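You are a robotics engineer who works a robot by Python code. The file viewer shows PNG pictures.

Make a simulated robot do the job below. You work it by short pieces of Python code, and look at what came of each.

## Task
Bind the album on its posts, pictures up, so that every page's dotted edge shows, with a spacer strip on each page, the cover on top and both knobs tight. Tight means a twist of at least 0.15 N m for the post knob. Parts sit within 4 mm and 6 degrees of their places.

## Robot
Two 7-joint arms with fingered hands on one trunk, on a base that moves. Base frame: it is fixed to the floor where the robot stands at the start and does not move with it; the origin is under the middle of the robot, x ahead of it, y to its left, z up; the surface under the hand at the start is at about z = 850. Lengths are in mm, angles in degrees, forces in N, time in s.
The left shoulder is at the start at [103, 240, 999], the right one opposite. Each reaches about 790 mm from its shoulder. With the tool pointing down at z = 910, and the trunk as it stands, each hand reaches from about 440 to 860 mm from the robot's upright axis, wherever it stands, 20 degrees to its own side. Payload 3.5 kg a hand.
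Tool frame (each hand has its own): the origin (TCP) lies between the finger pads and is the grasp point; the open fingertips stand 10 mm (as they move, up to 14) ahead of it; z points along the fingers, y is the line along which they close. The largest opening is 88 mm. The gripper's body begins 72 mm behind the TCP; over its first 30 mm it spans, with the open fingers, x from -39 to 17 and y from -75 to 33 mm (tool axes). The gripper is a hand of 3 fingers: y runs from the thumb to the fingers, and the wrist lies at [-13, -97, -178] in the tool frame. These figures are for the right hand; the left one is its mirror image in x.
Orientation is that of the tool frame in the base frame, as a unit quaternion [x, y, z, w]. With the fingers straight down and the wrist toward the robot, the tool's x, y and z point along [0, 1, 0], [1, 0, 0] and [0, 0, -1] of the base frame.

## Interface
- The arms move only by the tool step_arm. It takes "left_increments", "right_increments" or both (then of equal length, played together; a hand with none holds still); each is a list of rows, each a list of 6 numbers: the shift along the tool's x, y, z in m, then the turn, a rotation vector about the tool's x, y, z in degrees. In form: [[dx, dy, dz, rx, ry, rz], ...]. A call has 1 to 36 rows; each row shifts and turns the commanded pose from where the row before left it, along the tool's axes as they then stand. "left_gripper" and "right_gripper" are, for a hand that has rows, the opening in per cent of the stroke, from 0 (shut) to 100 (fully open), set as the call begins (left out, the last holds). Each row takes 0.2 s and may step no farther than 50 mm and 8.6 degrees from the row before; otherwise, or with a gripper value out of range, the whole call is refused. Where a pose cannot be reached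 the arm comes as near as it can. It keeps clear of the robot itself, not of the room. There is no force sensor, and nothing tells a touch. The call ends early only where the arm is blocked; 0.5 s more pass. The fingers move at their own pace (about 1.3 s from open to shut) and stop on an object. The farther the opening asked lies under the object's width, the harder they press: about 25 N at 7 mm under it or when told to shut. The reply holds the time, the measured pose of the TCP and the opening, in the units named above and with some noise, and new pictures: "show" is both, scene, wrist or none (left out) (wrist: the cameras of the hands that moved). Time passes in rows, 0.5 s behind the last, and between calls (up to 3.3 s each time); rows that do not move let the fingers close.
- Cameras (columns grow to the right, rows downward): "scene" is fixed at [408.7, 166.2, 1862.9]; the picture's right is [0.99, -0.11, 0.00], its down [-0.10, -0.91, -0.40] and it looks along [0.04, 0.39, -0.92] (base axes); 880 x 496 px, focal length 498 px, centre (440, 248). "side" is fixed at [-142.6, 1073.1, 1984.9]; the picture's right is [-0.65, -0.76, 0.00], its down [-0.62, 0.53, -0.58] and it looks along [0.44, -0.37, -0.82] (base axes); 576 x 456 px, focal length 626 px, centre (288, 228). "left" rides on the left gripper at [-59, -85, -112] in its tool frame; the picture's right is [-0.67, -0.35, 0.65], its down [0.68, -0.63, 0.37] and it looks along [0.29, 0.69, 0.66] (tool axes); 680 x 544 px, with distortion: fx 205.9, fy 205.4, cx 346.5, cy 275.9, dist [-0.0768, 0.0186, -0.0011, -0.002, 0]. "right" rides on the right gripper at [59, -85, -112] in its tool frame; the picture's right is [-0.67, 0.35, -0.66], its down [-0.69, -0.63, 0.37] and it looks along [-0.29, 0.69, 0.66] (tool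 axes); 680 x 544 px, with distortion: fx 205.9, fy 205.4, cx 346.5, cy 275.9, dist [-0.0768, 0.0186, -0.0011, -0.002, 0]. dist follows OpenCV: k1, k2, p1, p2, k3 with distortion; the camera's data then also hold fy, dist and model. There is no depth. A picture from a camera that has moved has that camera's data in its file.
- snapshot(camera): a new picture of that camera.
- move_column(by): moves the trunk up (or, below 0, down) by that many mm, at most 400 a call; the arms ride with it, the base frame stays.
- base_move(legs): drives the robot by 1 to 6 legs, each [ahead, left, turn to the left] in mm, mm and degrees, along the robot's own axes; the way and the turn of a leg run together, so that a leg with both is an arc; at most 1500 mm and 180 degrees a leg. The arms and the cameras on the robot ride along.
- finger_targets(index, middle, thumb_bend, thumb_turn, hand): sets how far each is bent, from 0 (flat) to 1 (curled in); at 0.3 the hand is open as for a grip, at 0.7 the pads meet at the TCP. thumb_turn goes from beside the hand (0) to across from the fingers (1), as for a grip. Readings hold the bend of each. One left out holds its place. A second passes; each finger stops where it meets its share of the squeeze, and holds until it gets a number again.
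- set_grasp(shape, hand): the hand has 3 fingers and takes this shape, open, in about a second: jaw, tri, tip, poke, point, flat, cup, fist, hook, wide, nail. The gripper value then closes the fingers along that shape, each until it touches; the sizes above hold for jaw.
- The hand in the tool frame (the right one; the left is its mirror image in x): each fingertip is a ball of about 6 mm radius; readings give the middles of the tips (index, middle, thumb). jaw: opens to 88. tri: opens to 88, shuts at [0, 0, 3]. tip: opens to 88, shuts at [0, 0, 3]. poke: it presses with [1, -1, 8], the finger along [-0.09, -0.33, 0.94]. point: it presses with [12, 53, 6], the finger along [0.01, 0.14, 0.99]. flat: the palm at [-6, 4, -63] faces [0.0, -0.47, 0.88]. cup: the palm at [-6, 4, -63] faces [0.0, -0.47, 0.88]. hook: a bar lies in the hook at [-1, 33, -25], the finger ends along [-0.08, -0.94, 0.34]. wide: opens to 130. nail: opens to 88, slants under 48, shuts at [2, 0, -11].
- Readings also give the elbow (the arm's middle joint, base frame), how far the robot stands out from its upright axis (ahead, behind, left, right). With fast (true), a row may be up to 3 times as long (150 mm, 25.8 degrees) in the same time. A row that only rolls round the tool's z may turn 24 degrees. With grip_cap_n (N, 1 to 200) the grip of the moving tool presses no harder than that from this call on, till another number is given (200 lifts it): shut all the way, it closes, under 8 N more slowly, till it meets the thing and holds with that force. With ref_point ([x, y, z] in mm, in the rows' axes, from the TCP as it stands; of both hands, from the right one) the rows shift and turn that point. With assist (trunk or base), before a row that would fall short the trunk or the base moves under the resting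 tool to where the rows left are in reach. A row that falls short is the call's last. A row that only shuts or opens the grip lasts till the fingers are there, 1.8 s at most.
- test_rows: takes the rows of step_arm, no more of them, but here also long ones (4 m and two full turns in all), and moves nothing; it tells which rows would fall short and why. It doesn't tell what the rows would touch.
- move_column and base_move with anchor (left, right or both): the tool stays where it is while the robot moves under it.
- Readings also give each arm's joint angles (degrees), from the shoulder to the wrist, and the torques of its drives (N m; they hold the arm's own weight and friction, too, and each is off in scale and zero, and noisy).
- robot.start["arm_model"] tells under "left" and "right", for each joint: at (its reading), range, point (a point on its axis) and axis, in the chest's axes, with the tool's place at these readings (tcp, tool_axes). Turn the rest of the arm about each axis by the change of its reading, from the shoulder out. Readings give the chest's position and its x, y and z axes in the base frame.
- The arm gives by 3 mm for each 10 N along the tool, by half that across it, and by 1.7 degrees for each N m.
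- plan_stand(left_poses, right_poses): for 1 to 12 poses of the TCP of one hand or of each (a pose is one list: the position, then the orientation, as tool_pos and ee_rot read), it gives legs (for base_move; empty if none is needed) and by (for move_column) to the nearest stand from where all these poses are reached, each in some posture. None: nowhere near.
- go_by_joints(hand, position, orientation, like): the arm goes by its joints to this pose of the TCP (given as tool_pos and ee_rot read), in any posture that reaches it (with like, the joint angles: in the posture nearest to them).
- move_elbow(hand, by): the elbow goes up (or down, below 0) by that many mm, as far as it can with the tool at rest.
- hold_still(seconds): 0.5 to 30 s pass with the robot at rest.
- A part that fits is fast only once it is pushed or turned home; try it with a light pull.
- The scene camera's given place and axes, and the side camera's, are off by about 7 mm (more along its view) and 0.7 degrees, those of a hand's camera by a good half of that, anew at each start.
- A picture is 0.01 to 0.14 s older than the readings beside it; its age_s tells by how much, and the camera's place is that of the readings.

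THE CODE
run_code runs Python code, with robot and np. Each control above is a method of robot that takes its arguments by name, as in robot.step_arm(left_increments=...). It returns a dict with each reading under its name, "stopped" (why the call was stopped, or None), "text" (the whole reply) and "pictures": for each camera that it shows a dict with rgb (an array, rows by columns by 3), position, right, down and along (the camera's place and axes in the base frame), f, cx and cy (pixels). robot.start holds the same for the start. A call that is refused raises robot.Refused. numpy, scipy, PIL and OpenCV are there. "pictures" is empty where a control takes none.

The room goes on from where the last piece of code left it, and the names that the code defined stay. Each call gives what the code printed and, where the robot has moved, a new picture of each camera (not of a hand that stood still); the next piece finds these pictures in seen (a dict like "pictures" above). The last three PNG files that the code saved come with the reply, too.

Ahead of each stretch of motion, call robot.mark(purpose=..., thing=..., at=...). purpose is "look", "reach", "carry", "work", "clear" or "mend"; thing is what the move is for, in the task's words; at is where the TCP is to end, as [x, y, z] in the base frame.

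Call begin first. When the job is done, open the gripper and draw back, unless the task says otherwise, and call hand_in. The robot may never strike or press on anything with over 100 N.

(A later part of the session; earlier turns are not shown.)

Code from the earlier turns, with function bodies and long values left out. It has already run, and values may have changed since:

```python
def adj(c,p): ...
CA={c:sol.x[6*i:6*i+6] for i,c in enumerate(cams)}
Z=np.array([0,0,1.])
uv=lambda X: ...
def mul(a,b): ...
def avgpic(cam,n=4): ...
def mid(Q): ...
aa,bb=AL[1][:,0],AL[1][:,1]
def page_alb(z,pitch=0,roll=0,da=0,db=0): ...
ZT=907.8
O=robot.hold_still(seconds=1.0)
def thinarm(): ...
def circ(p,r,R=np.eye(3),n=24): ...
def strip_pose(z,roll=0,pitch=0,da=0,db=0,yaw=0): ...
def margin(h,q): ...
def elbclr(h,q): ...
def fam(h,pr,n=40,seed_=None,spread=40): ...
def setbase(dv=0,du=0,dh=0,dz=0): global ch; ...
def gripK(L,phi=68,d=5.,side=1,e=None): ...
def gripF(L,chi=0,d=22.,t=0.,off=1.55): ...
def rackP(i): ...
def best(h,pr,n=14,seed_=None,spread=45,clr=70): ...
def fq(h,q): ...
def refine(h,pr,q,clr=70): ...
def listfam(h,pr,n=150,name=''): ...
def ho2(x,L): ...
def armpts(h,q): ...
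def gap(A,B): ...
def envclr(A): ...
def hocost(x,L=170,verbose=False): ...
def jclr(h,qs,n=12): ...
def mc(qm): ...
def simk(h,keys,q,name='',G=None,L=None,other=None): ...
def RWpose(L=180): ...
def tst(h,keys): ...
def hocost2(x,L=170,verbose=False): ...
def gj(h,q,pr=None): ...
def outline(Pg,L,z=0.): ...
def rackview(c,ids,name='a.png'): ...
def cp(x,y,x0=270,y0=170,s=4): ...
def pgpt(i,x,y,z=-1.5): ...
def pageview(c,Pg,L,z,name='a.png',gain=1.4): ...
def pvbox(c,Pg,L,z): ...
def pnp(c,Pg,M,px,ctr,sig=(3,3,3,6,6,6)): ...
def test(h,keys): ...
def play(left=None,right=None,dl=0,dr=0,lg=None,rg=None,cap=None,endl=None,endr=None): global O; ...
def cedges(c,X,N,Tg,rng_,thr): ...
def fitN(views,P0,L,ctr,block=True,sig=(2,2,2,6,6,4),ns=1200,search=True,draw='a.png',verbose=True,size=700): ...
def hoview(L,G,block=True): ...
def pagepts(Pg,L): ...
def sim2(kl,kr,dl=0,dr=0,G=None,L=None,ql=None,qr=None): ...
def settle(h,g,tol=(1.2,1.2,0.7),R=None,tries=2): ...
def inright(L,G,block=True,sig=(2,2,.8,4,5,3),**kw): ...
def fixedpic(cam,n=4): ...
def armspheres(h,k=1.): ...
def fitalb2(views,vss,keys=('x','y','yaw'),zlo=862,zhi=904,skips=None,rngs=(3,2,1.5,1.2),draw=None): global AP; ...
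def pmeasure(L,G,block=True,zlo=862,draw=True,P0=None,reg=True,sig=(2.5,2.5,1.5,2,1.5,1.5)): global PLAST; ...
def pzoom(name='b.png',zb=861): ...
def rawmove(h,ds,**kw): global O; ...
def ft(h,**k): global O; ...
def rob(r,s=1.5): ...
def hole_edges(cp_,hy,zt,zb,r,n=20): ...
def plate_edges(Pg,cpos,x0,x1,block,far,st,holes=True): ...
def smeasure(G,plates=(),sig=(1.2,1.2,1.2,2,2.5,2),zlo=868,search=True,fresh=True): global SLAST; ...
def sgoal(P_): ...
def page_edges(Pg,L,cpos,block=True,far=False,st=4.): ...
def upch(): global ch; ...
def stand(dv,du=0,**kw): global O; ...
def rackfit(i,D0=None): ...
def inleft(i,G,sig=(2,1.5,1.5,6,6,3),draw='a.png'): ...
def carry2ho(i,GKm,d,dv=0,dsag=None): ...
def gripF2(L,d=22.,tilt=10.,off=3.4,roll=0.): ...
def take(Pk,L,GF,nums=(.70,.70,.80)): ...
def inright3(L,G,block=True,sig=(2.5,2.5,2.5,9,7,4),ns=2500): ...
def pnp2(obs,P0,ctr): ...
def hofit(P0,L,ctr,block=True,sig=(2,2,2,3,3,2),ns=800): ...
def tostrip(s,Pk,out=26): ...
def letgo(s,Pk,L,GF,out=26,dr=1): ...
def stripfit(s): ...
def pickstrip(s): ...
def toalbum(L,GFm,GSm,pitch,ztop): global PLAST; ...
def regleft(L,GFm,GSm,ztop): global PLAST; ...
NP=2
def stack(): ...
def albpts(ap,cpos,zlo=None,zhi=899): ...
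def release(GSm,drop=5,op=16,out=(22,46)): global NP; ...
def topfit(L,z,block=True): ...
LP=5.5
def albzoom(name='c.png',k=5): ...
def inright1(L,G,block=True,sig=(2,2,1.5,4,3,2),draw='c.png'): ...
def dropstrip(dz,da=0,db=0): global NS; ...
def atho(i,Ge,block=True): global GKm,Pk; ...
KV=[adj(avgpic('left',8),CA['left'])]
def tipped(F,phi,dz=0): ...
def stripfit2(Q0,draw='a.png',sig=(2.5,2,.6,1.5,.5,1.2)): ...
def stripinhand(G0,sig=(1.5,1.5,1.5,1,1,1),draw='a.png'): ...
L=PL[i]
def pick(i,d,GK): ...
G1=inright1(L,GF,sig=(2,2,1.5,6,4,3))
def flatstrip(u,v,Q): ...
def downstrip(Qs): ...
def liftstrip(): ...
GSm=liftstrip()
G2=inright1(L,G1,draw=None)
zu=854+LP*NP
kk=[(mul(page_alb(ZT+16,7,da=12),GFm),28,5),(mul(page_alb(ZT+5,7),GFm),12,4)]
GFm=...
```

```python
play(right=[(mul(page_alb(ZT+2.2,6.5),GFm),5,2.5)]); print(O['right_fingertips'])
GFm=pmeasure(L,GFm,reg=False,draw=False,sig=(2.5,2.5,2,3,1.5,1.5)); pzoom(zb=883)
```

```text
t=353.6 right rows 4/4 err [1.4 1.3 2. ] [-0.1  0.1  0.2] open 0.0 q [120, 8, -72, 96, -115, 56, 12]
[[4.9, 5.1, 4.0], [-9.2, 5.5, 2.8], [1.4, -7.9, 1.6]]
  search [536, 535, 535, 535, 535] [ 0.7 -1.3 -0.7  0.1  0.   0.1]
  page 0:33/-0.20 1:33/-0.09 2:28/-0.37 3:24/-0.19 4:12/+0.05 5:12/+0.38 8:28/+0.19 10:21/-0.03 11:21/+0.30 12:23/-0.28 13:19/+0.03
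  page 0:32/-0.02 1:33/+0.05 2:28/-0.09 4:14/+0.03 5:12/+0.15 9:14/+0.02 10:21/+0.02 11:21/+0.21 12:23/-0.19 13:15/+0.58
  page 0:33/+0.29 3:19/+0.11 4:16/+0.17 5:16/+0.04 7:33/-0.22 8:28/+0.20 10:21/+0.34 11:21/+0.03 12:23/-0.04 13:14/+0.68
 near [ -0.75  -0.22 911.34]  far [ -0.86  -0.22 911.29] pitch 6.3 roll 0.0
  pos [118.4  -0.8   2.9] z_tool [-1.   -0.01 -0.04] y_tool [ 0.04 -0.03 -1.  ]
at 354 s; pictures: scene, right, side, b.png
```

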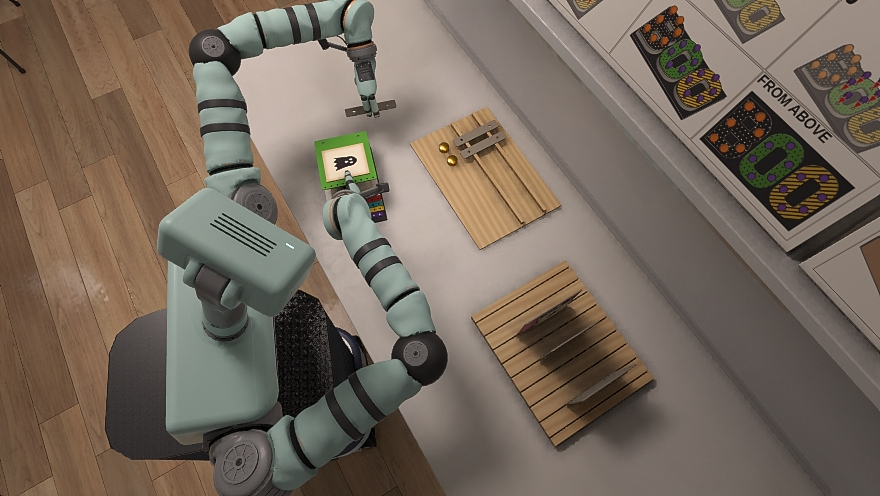

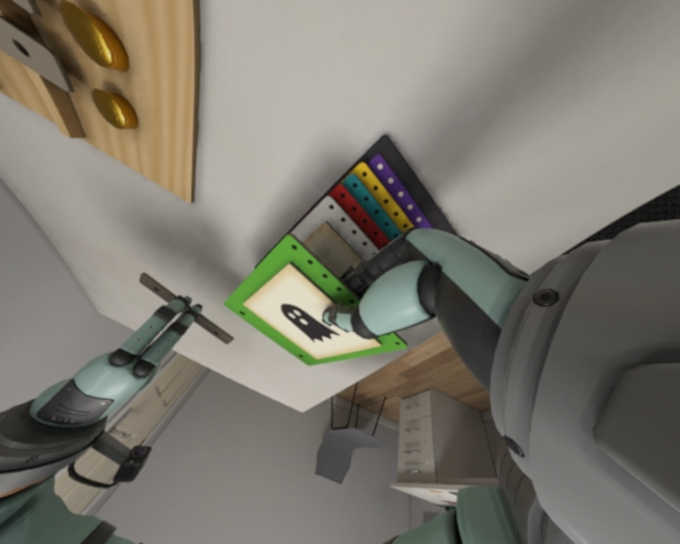

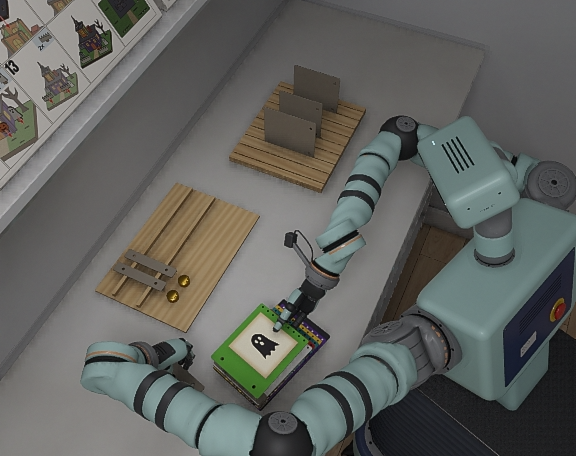

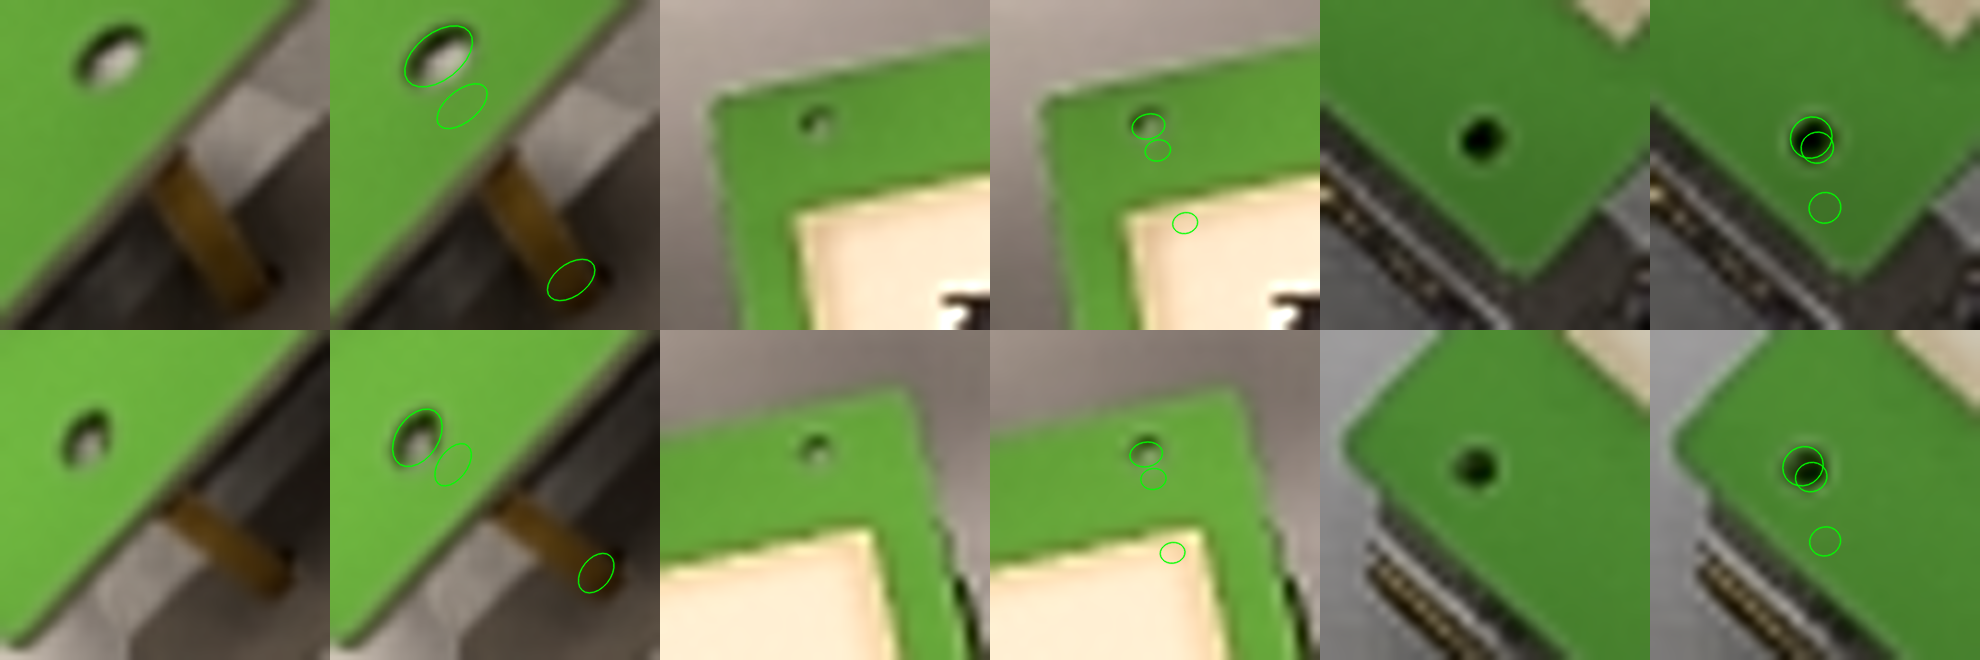

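```python
rawmove('right',[.7*aa+.15*bb-1.5*Z,-2*Z,-3*Z,-4*Z]); print(O['right_fingertips'])
GFm=pmeasure(L,GFm,reg=False,draw=False,sig=(2.5,2.5,2,3,1.5,1.5)); pzoom(zb=883)
```

```text
t=354.9 None moved [  1.1  -0.1 -11.7]
[[4.9, 5.1, 4.0], [-9.2, 5.5, 2.8], [1.4, -7.9, 1.6]]
  search [515, 515, 515, 515, 515] [-0.1  0.1  2.   0.1  0.7 -0.2]
  page 0:33/-0.16 1:33/-0.09 2:28/-0.22 3:24/-0.10 4:9/+0.41 5:9/+0.23 8:27/+0.02 10:21/+0.00 11:21/+0.20 12:23/-0.18 13:19/+0.01
  page 1:33/+0.01 2:28/-0.11 4:14/+0.03 5:12/+0.07 6:32/-0.07 9:15/+0.78 10:21/+0.10 11:21/+0.21 12:23/-0.13 13:15/+0.57
  page 0:33/+0.23 3:19/+0.00 4:16/-0.04 5:15/+0.06 7:32/-0.24 8:26/+0.28 10:21/+0.29 11:21/+0.08 12:23/+0.06 13:14/+0.56
 near [ -0.22  -0.44 902.14]  far [ -0.2   -0.44 902.47] pitch 5.1 roll -0.2
  pos [118.5  -0.5   2.5] z_tool [-1.   -0.01 -0.06] y_tool [ 0.06 -0.04 -1.  ]
at 355 s; pictures: scene, right, side, b.png
```

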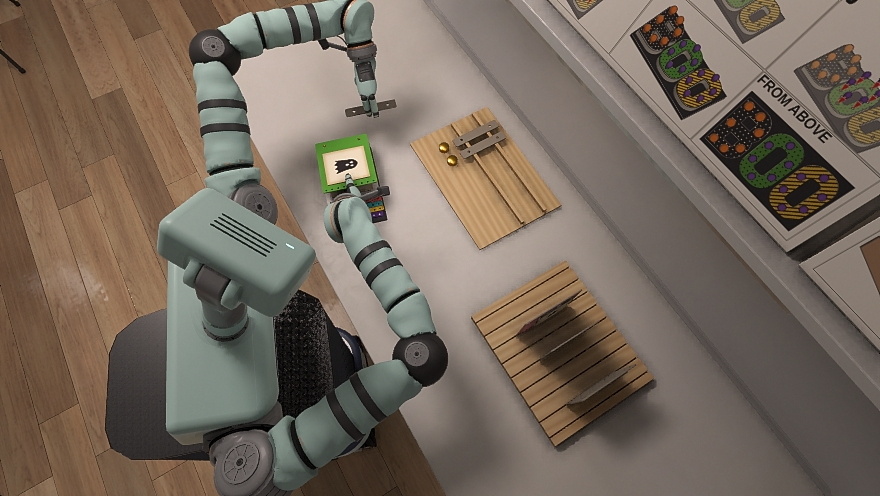

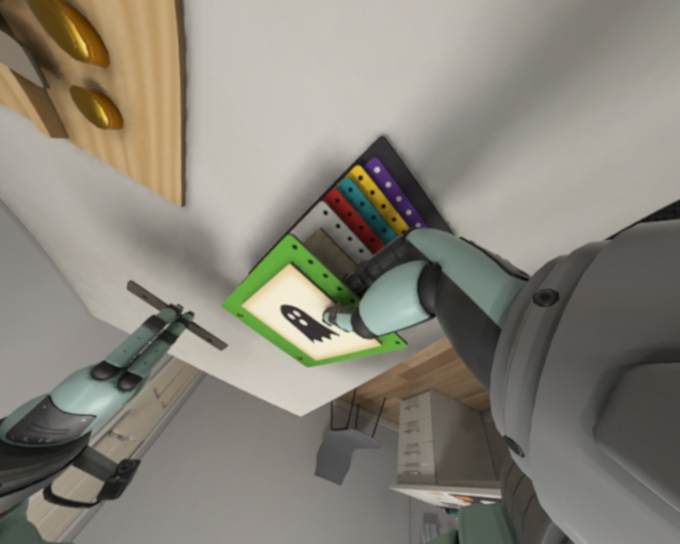

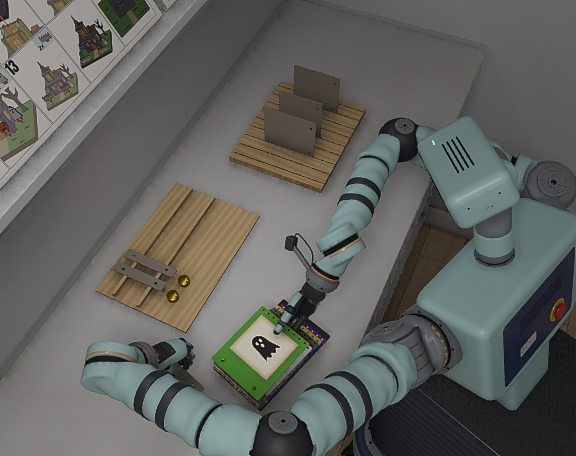

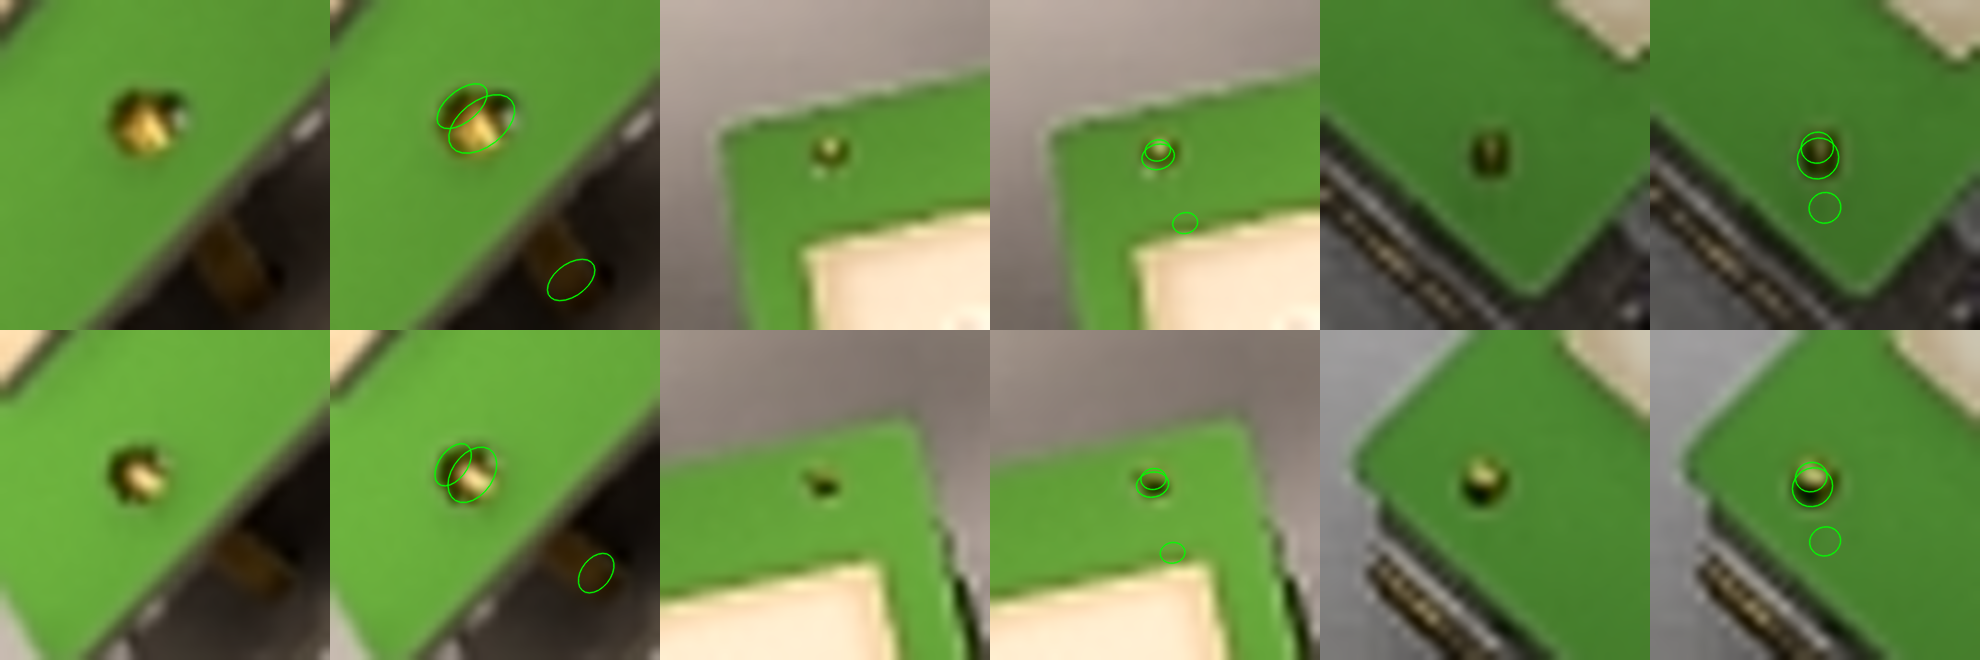

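```python
zu=854+5.4*NP
kk=[(mul(page_alb(893,8.5),GFm),6,2),(mul(page_alb(zu+3.3,12),GFm),6,2)]; print(uv(kk[-1][0][0]))
if test('right',kk):
    play(right=kk); print(O['right_fingertips'])
    GFm=pmeasure(L,GFm,reg=False,draw=True,sig=(2,2,2.5,3,2,1.5))
```

```text
[561.73 563.53 910.37]
right every row is in reach
t=356.6 right rows 5/5 err [-1.4 -0.3 -0.2] [ 0.2 -0.2  0. ] open 0.0 q [122, 6, -74, 91, -110, 60, 7]
[[9.8, 3.0, 3.2], [-9.2, 5.5, 2.8], [0.8, -8.0, 3.1]]
  search [526, 526, 526, 526, 525] [-0.   2.6  0.6  2.4  0.1 -0.1]
  page 0:33/-0.21 1:33/-0.07 2:23/-0.21 3:23/-0.29 4:15/-0.21 5:10/-0.23 8:19/-0.15 10:21/-0.06 11:21/+0.20 12:23/-0.01 13:19/-0.04
  page 1:32/-0.06 2:28/-0.20 4:11/-0.23 5:11/-0.52 6:27/+0.14 9:1/+0.80 10:21/+0.12 11:21/+0.15 12:23/-0.15 13:9/+0.39
  page 0:33/+0.21 3:17/-0.17 4:16/+0.08 5:16/-0.02 7:31/-0.16 8:24/-0.07 10:21/+0.28 11:21/+0.16 12:23/+0.19 13:14/+0.47
 near [  0.72   1.23 882.9 ]  far [ -0.25   1.16 886.11] pitch 12.1 roll -2.3
  pos [118.8  -3.2   1.9] z_tool [-1.   -0.01 -0.06] y_tool [ 0.06 -0.08 -0.99]
at 357 s; pictures: scene, right, side, a.png
```

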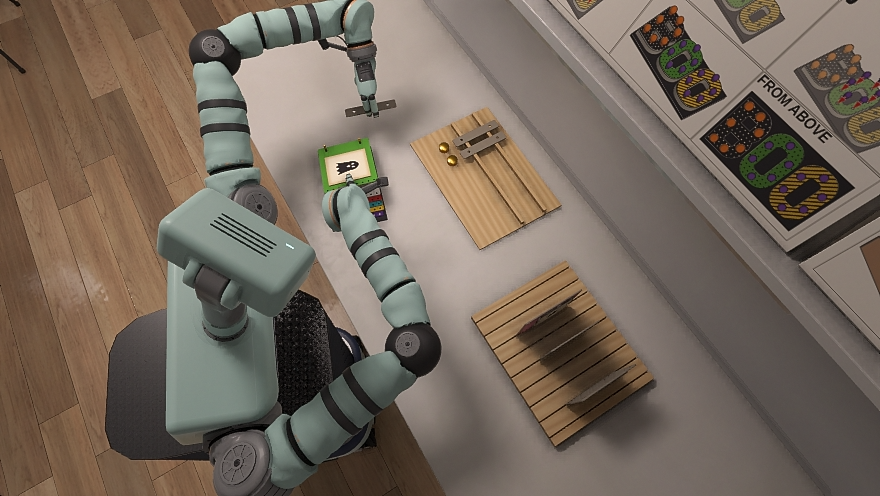

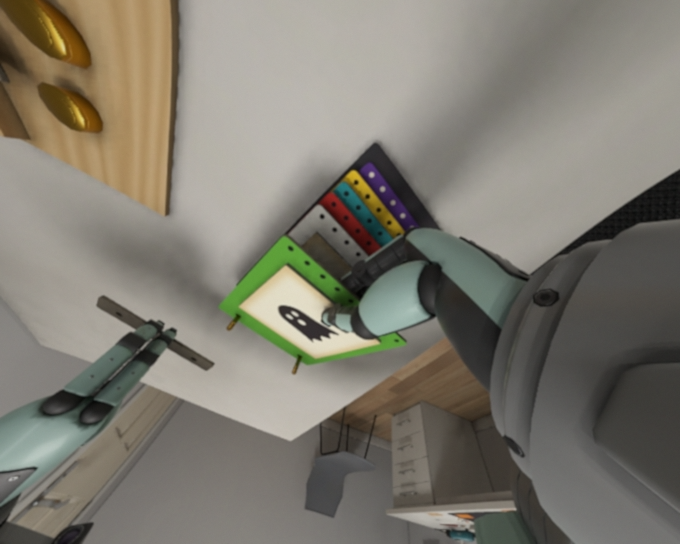

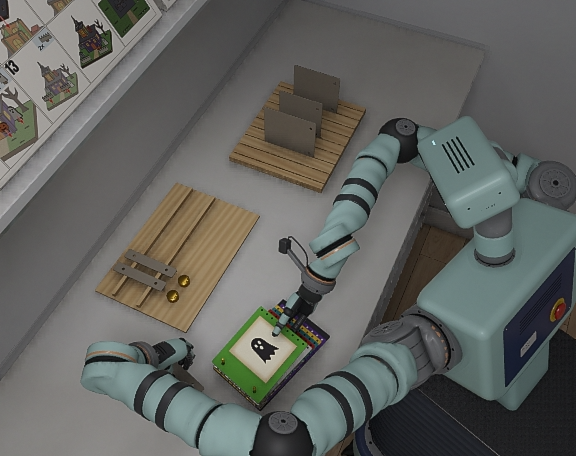

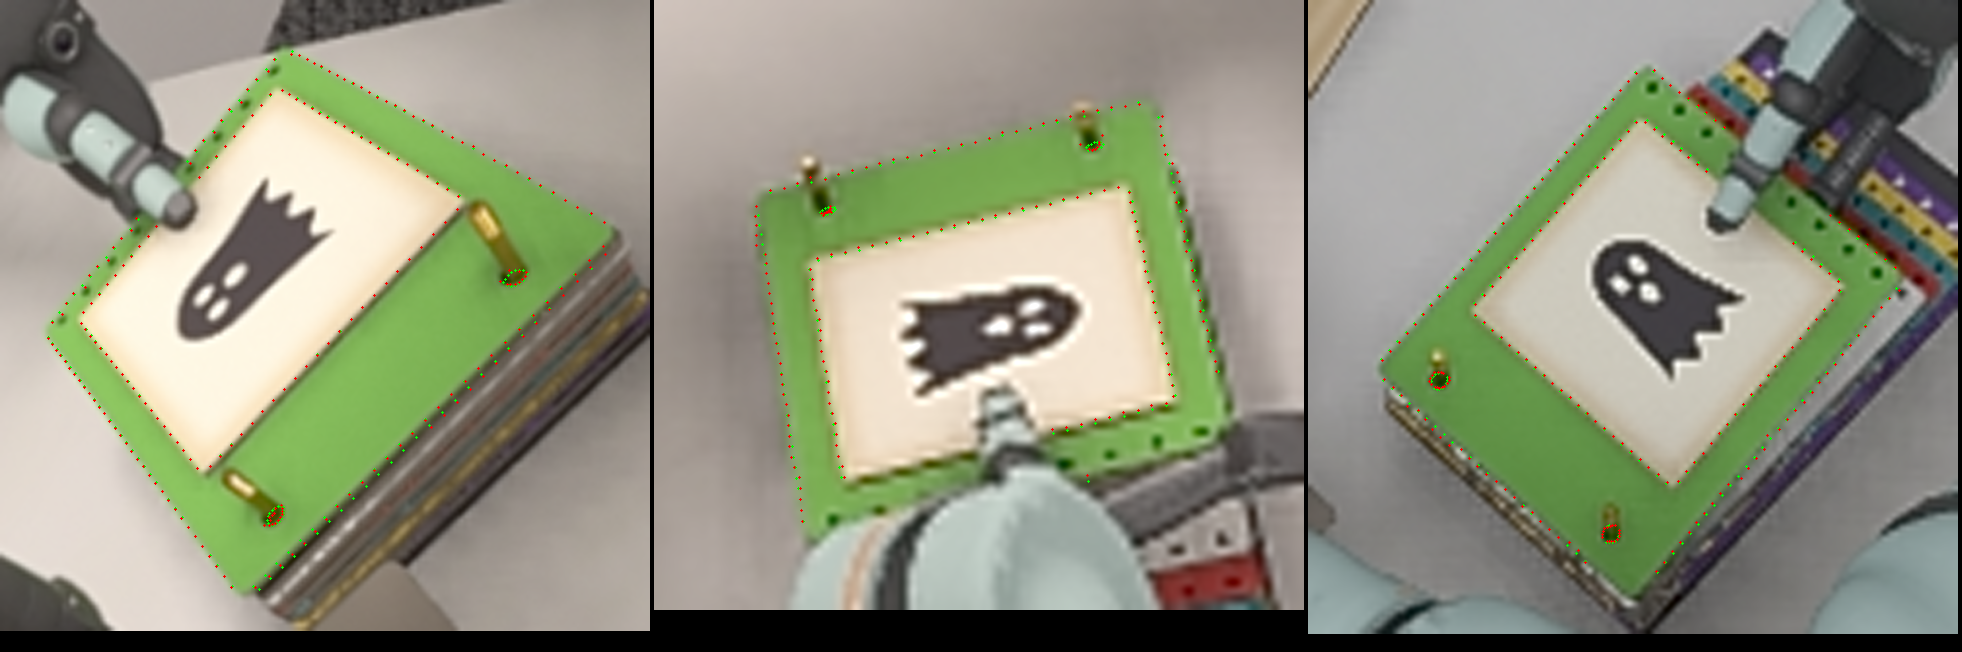

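```python
release(GSm,op=17)
GSm=smeasure(GSm,zlo=888); topfit(L,854+5.4*(NP-1))
```

```text
right every row is in reach
t=358.3 None [560.73 562.2  912.8 ] open 15.0 [[4.3, 12.4, 2.0], [-10.0, 13.9, 2.5], [0.2, -14.5, 3.2]] [0.63, 0.63, 0.64, 1.0]
t=362.1 left rows 6/14 err [ 1.5 -1.8 -1.1] [-0.2 -0.  -0.4] open 18.9 q [63, 141, -65, 116, -42, 87, 48]
t=362.1 right rows 14/14 err [ 0.1  0.4 -6.5] [ 0.1  0.  -0.1] open 15.3 q [85, 78, -41, 124, -64, 63, -85]
  alb 1:64/-0.02 3:20/-0.02 4:2/+0.05 5:1/+0.47 cam [-0.05  0.58  0.16 -0.03  0.01  0.05]
  alb 1:6/-0.07 2:64/-0.02 3:20/-0.14 cam [-0.02 -0.04 -0.    0.   -0.    0.  ]
  alb 1:45/-0.01 2:1/+0.18 3:20/+0.10 cam [ 0.02 -0.03  0.    0.    0.   -0.  ]
  album shift [0.44 0.26] yaw -0.03
  search [165, 164, 163, 163, 163] [-1.1  0.6 -1.4  0.7  2.6  0.7]
  page 1:9/-0.27 2:17/+0.09 3:28/+0.02 5:14/+0.09 7:9/+0.05 8:19/+0.03
  page 0:9/+0.09 1:9/+0.33 2:29/+0.34 4:14/-0.17 5:16/-0.12 9:31/+0.43
 near [ -0.03   1.9  910.74]  far [ -1.52   1.88 911.54] pitch -0.9 roll -0.6
  pos [13.6 -0.8  0.9] z_tool [ 0.03  0.02 -1.  ] y_tool [1.   0.02 0.03]
 top page [[-0.9, -0.3, 881.2], [-0.8, -0.3, 881.2]] -0.7 0.0
at 362 s; pictures: scene, right, left, side, a.png, b.png, c.png
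```

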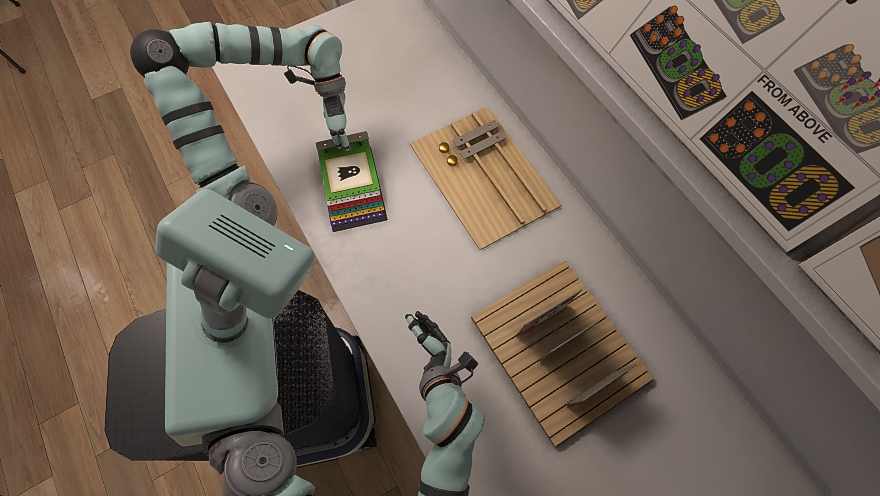

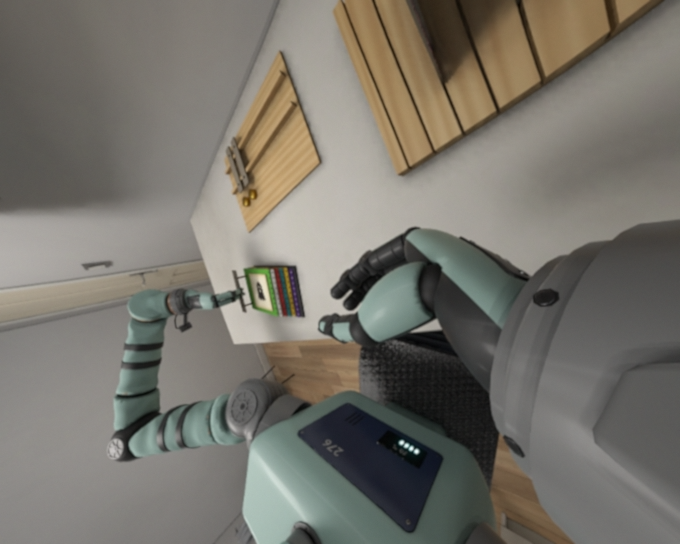

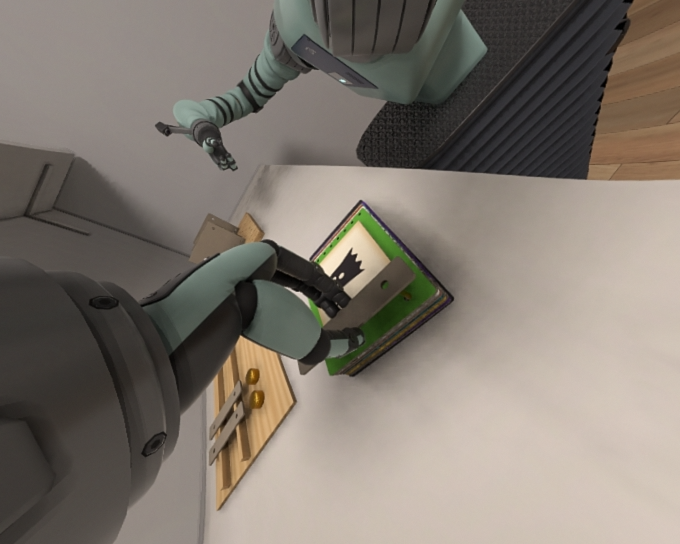

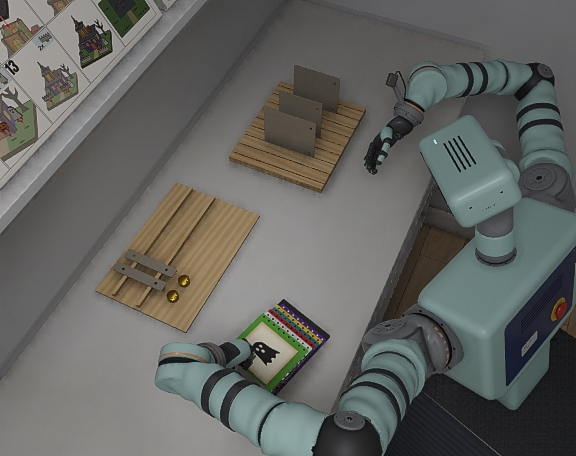

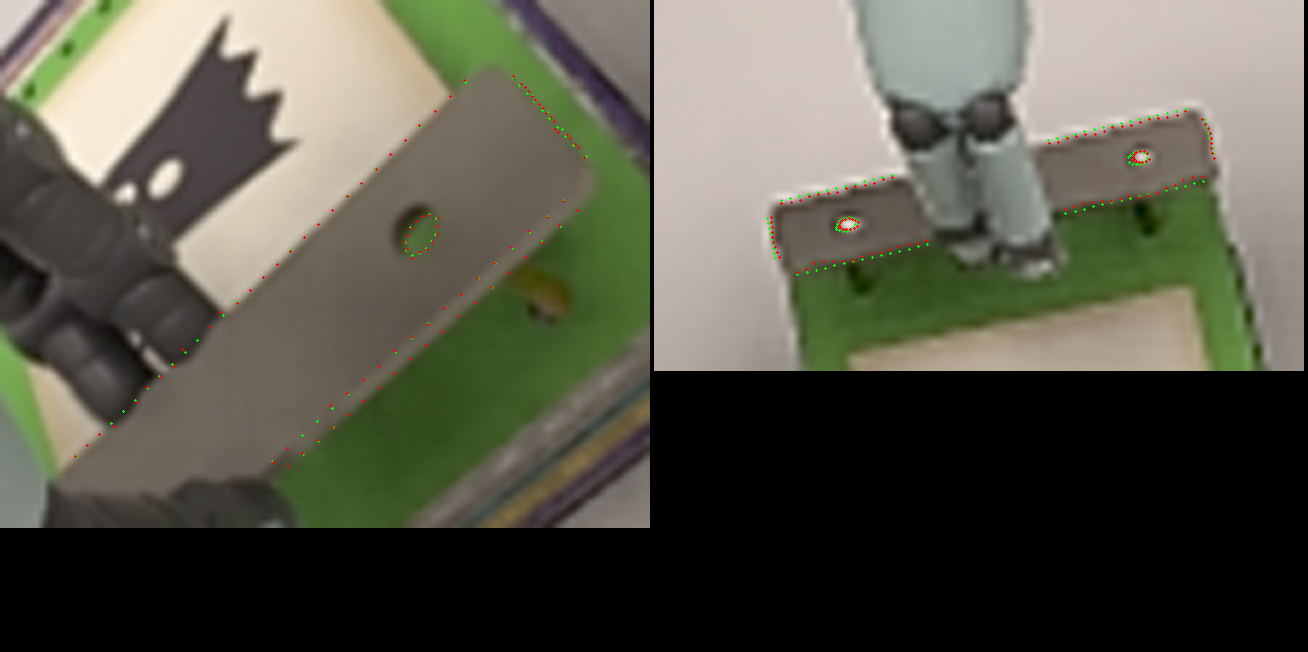

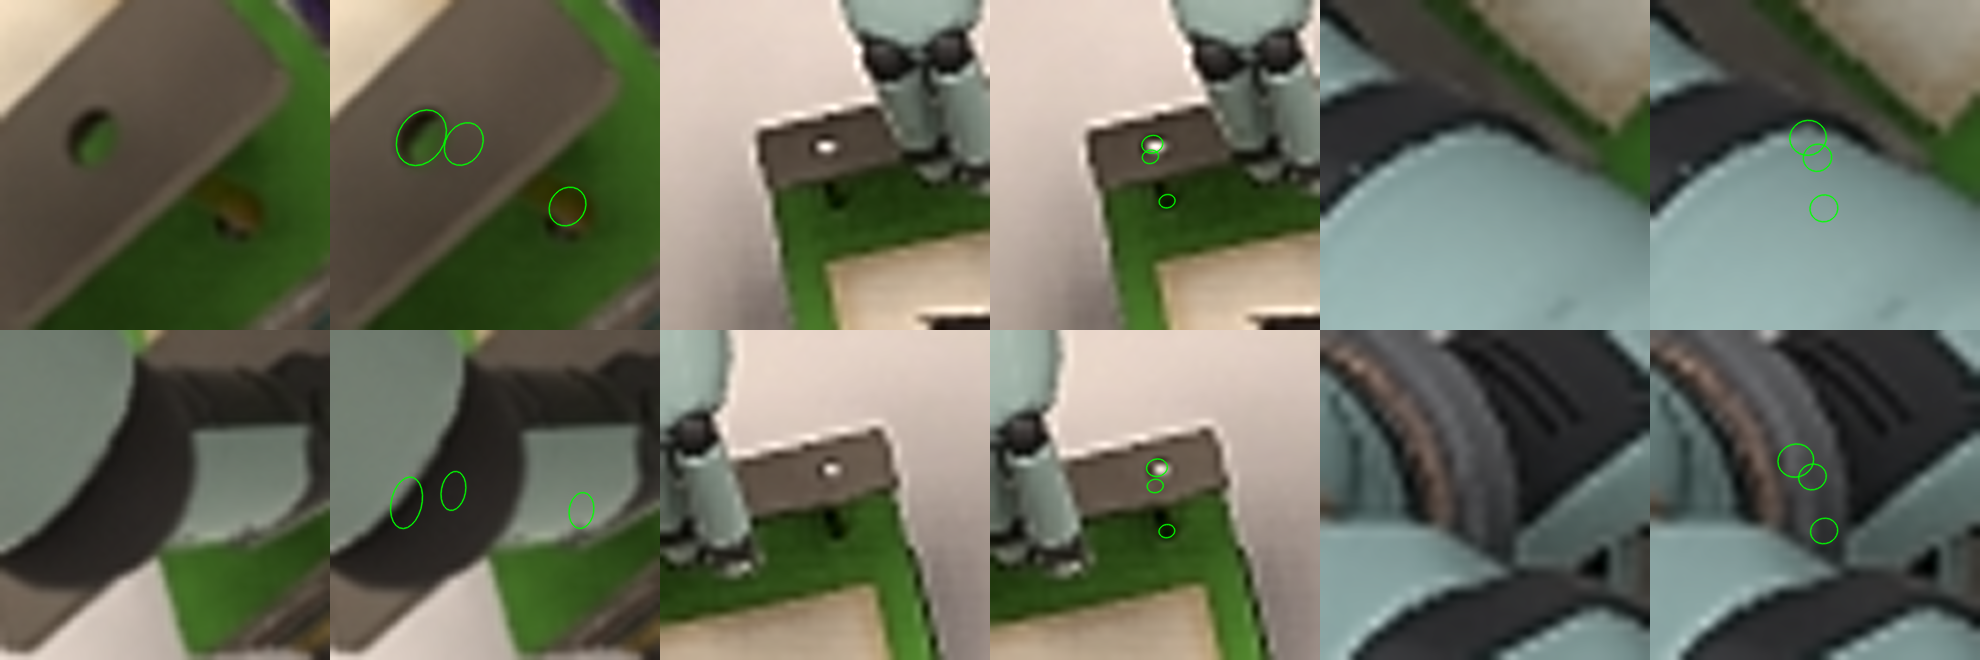

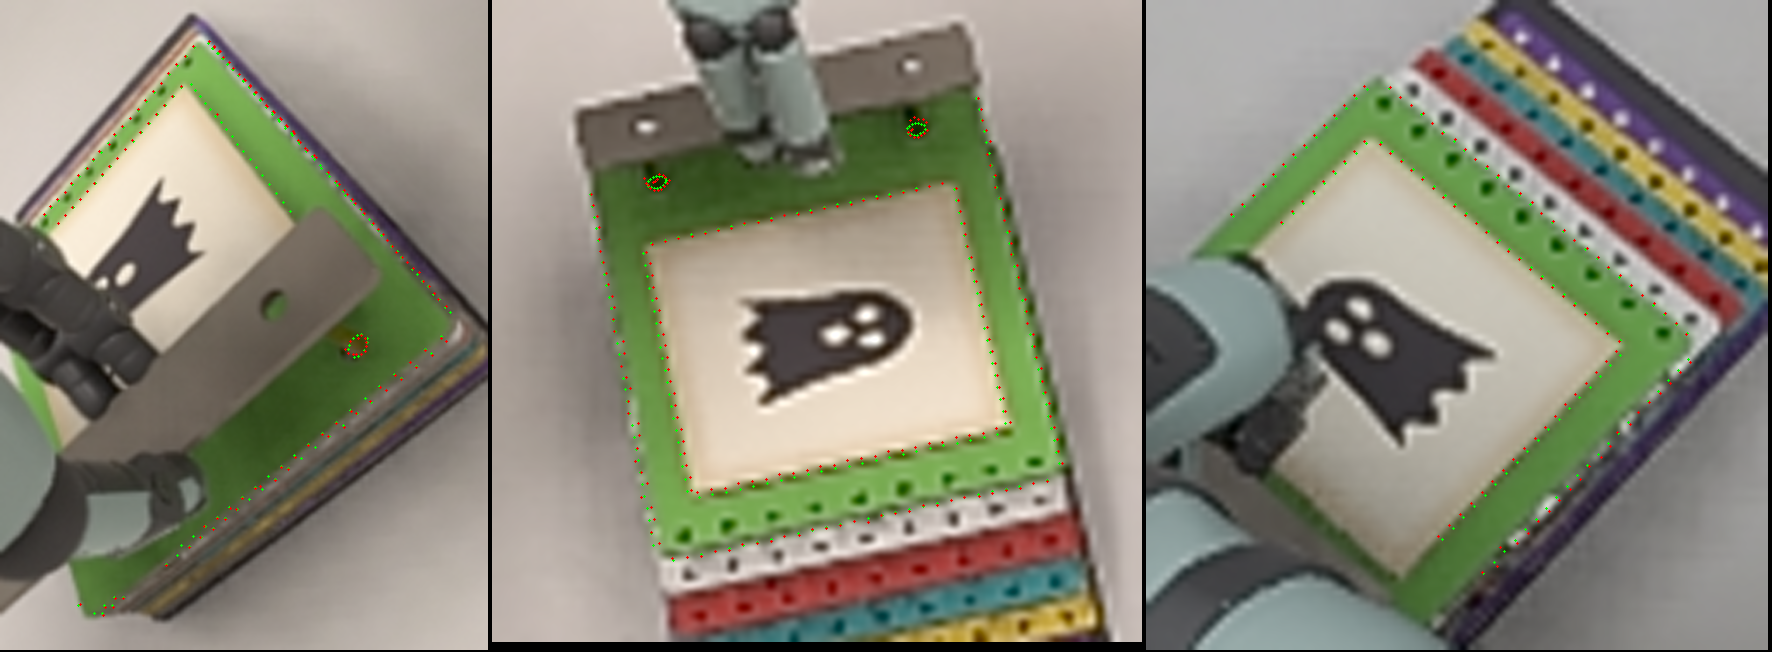

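```python
play(left=[(sgoal(strip_pose(ZT+2.3,pitch=-.5)),4,2)]); upch()
GSm=smeasure(GSm,zlo=887)
```

```text
t=362.8 left rows 2/2 err [-1.2  0.6  0.5] [ 0.   0.4 -0. ] open 18.9 q [63, 141, -65, 115, -42, 88, 46]
  alb 1:64/-0.01 3:18/-0.01 4:1/-1.03 cam [-0.35  0.77  0.23 -0.02  0.01  0.07]
  alb 1:10/-0.25 2:64/-0.03 3:20/-0.14 cam [-0.01 -0.04 -0.    0.   -0.    0.  ]
  alb 1:44/-0.00 2:1/+0.16 3:20/+0.10 cam [ 0.02 -0.03  0.    0.    0.   -0.  ]
  album shift [-0.   -0.01] yaw -0.0
  search [175, 175, 175, 174, 174] [-0.9  1.4 -0.5  0.8  0.1  0.9]
  page 0:2/+0.16 1:9/-0.14 2:21/+0.07 3:27/+0.11 5:14/+0.04 7:9/+0.34 8:22/+0.02
  page 1:9/+0.10 2:29/+0.31 4:14/+0.50 5:16/+0.09 6:9/-0.01 9:31/+0.29
 near [ -0.43   0.21 909.73]  far [ -0.71   0.2  910.62] pitch 0.7 roll -0.6
  pos [14.1 -1.9  1.4] z_tool [ 0.    0.02 -1.  ] y_tool [1.   0.02 0.01]
at 363 s; pictures: scene, side, a.png, b.png
```

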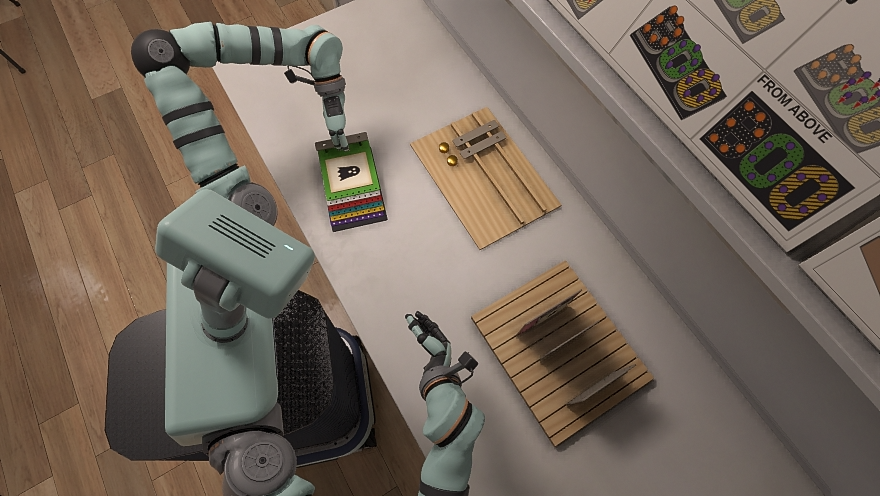

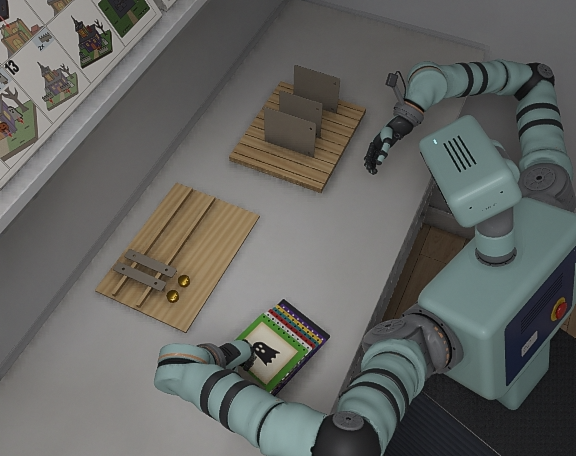

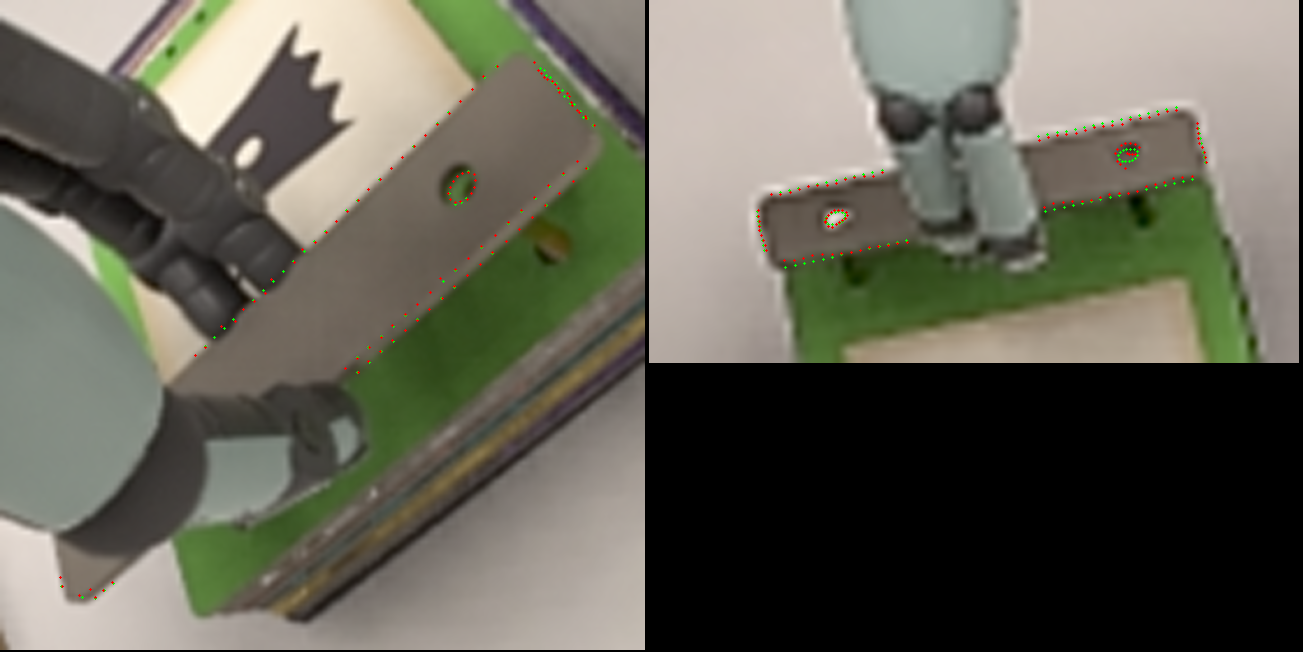

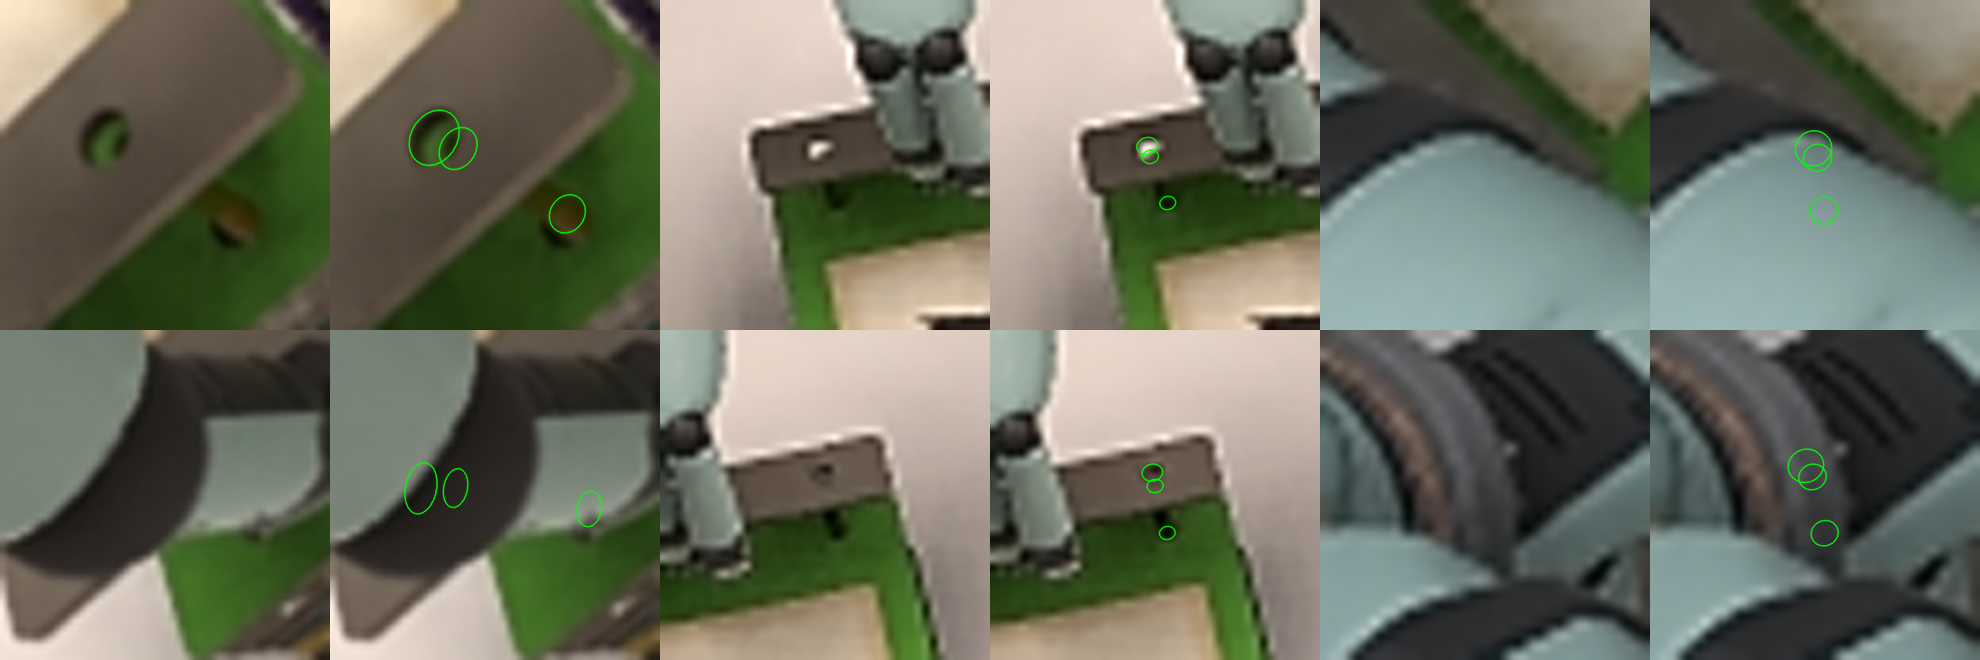

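```python
rawmove('left',[-1.*Z+.45*aa-.15*bb,-2.5*Z,-3*Z,-4*Z])
_=smeasure(GSm,zlo=887)
```

```text
t=363.9 None moved [-0.7 -0.3 -9.9]
  alb 1:64/-0.02 3:18/+0.01 8:9/-0.02 cam [-0.13 -0.59  0.13  0.04 -0.02  0.06]
  alb 1:10/-0.25 2:64/-0.02 3:20/-0.14 cam [-0.01 -0.04 -0.    0.   -0.    0.  ]
  alb 1:46/-0.01 2:1/+0.15 3:20/+0.10 cam [ 0.02 -0.03  0.    0.    0.   -0.  ]
  album shift [-0.01  0.06] yaw -0.02
  search [155, 154, 153, 153, 152] [ 0.2  1.2 -0.5  0.9 -0.6  0.6]
  page 0:1/-0.21 1:9/-0.49 2:21/-0.03 3:28/-0.05 5:10/-0.56 7:8/-0.15 8:21/-0.09
  page 1:9/+0.41 2:30/+0.30 4:13/+0.63 5:16/-0.09 6:9/-0.31 9:32/+0.27
 near [  0.43  -0.87 900.4 ]  far [  0.36  -0.87 900.99] pitch -0.2 roll -0.4
  pos [13.2 -2.3  1.5] z_tool [ 0.02  0.02 -1.  ] y_tool [1.   0.02 0.02]
at 364 s; pictures: scene, left, side, a.png, b.png
```

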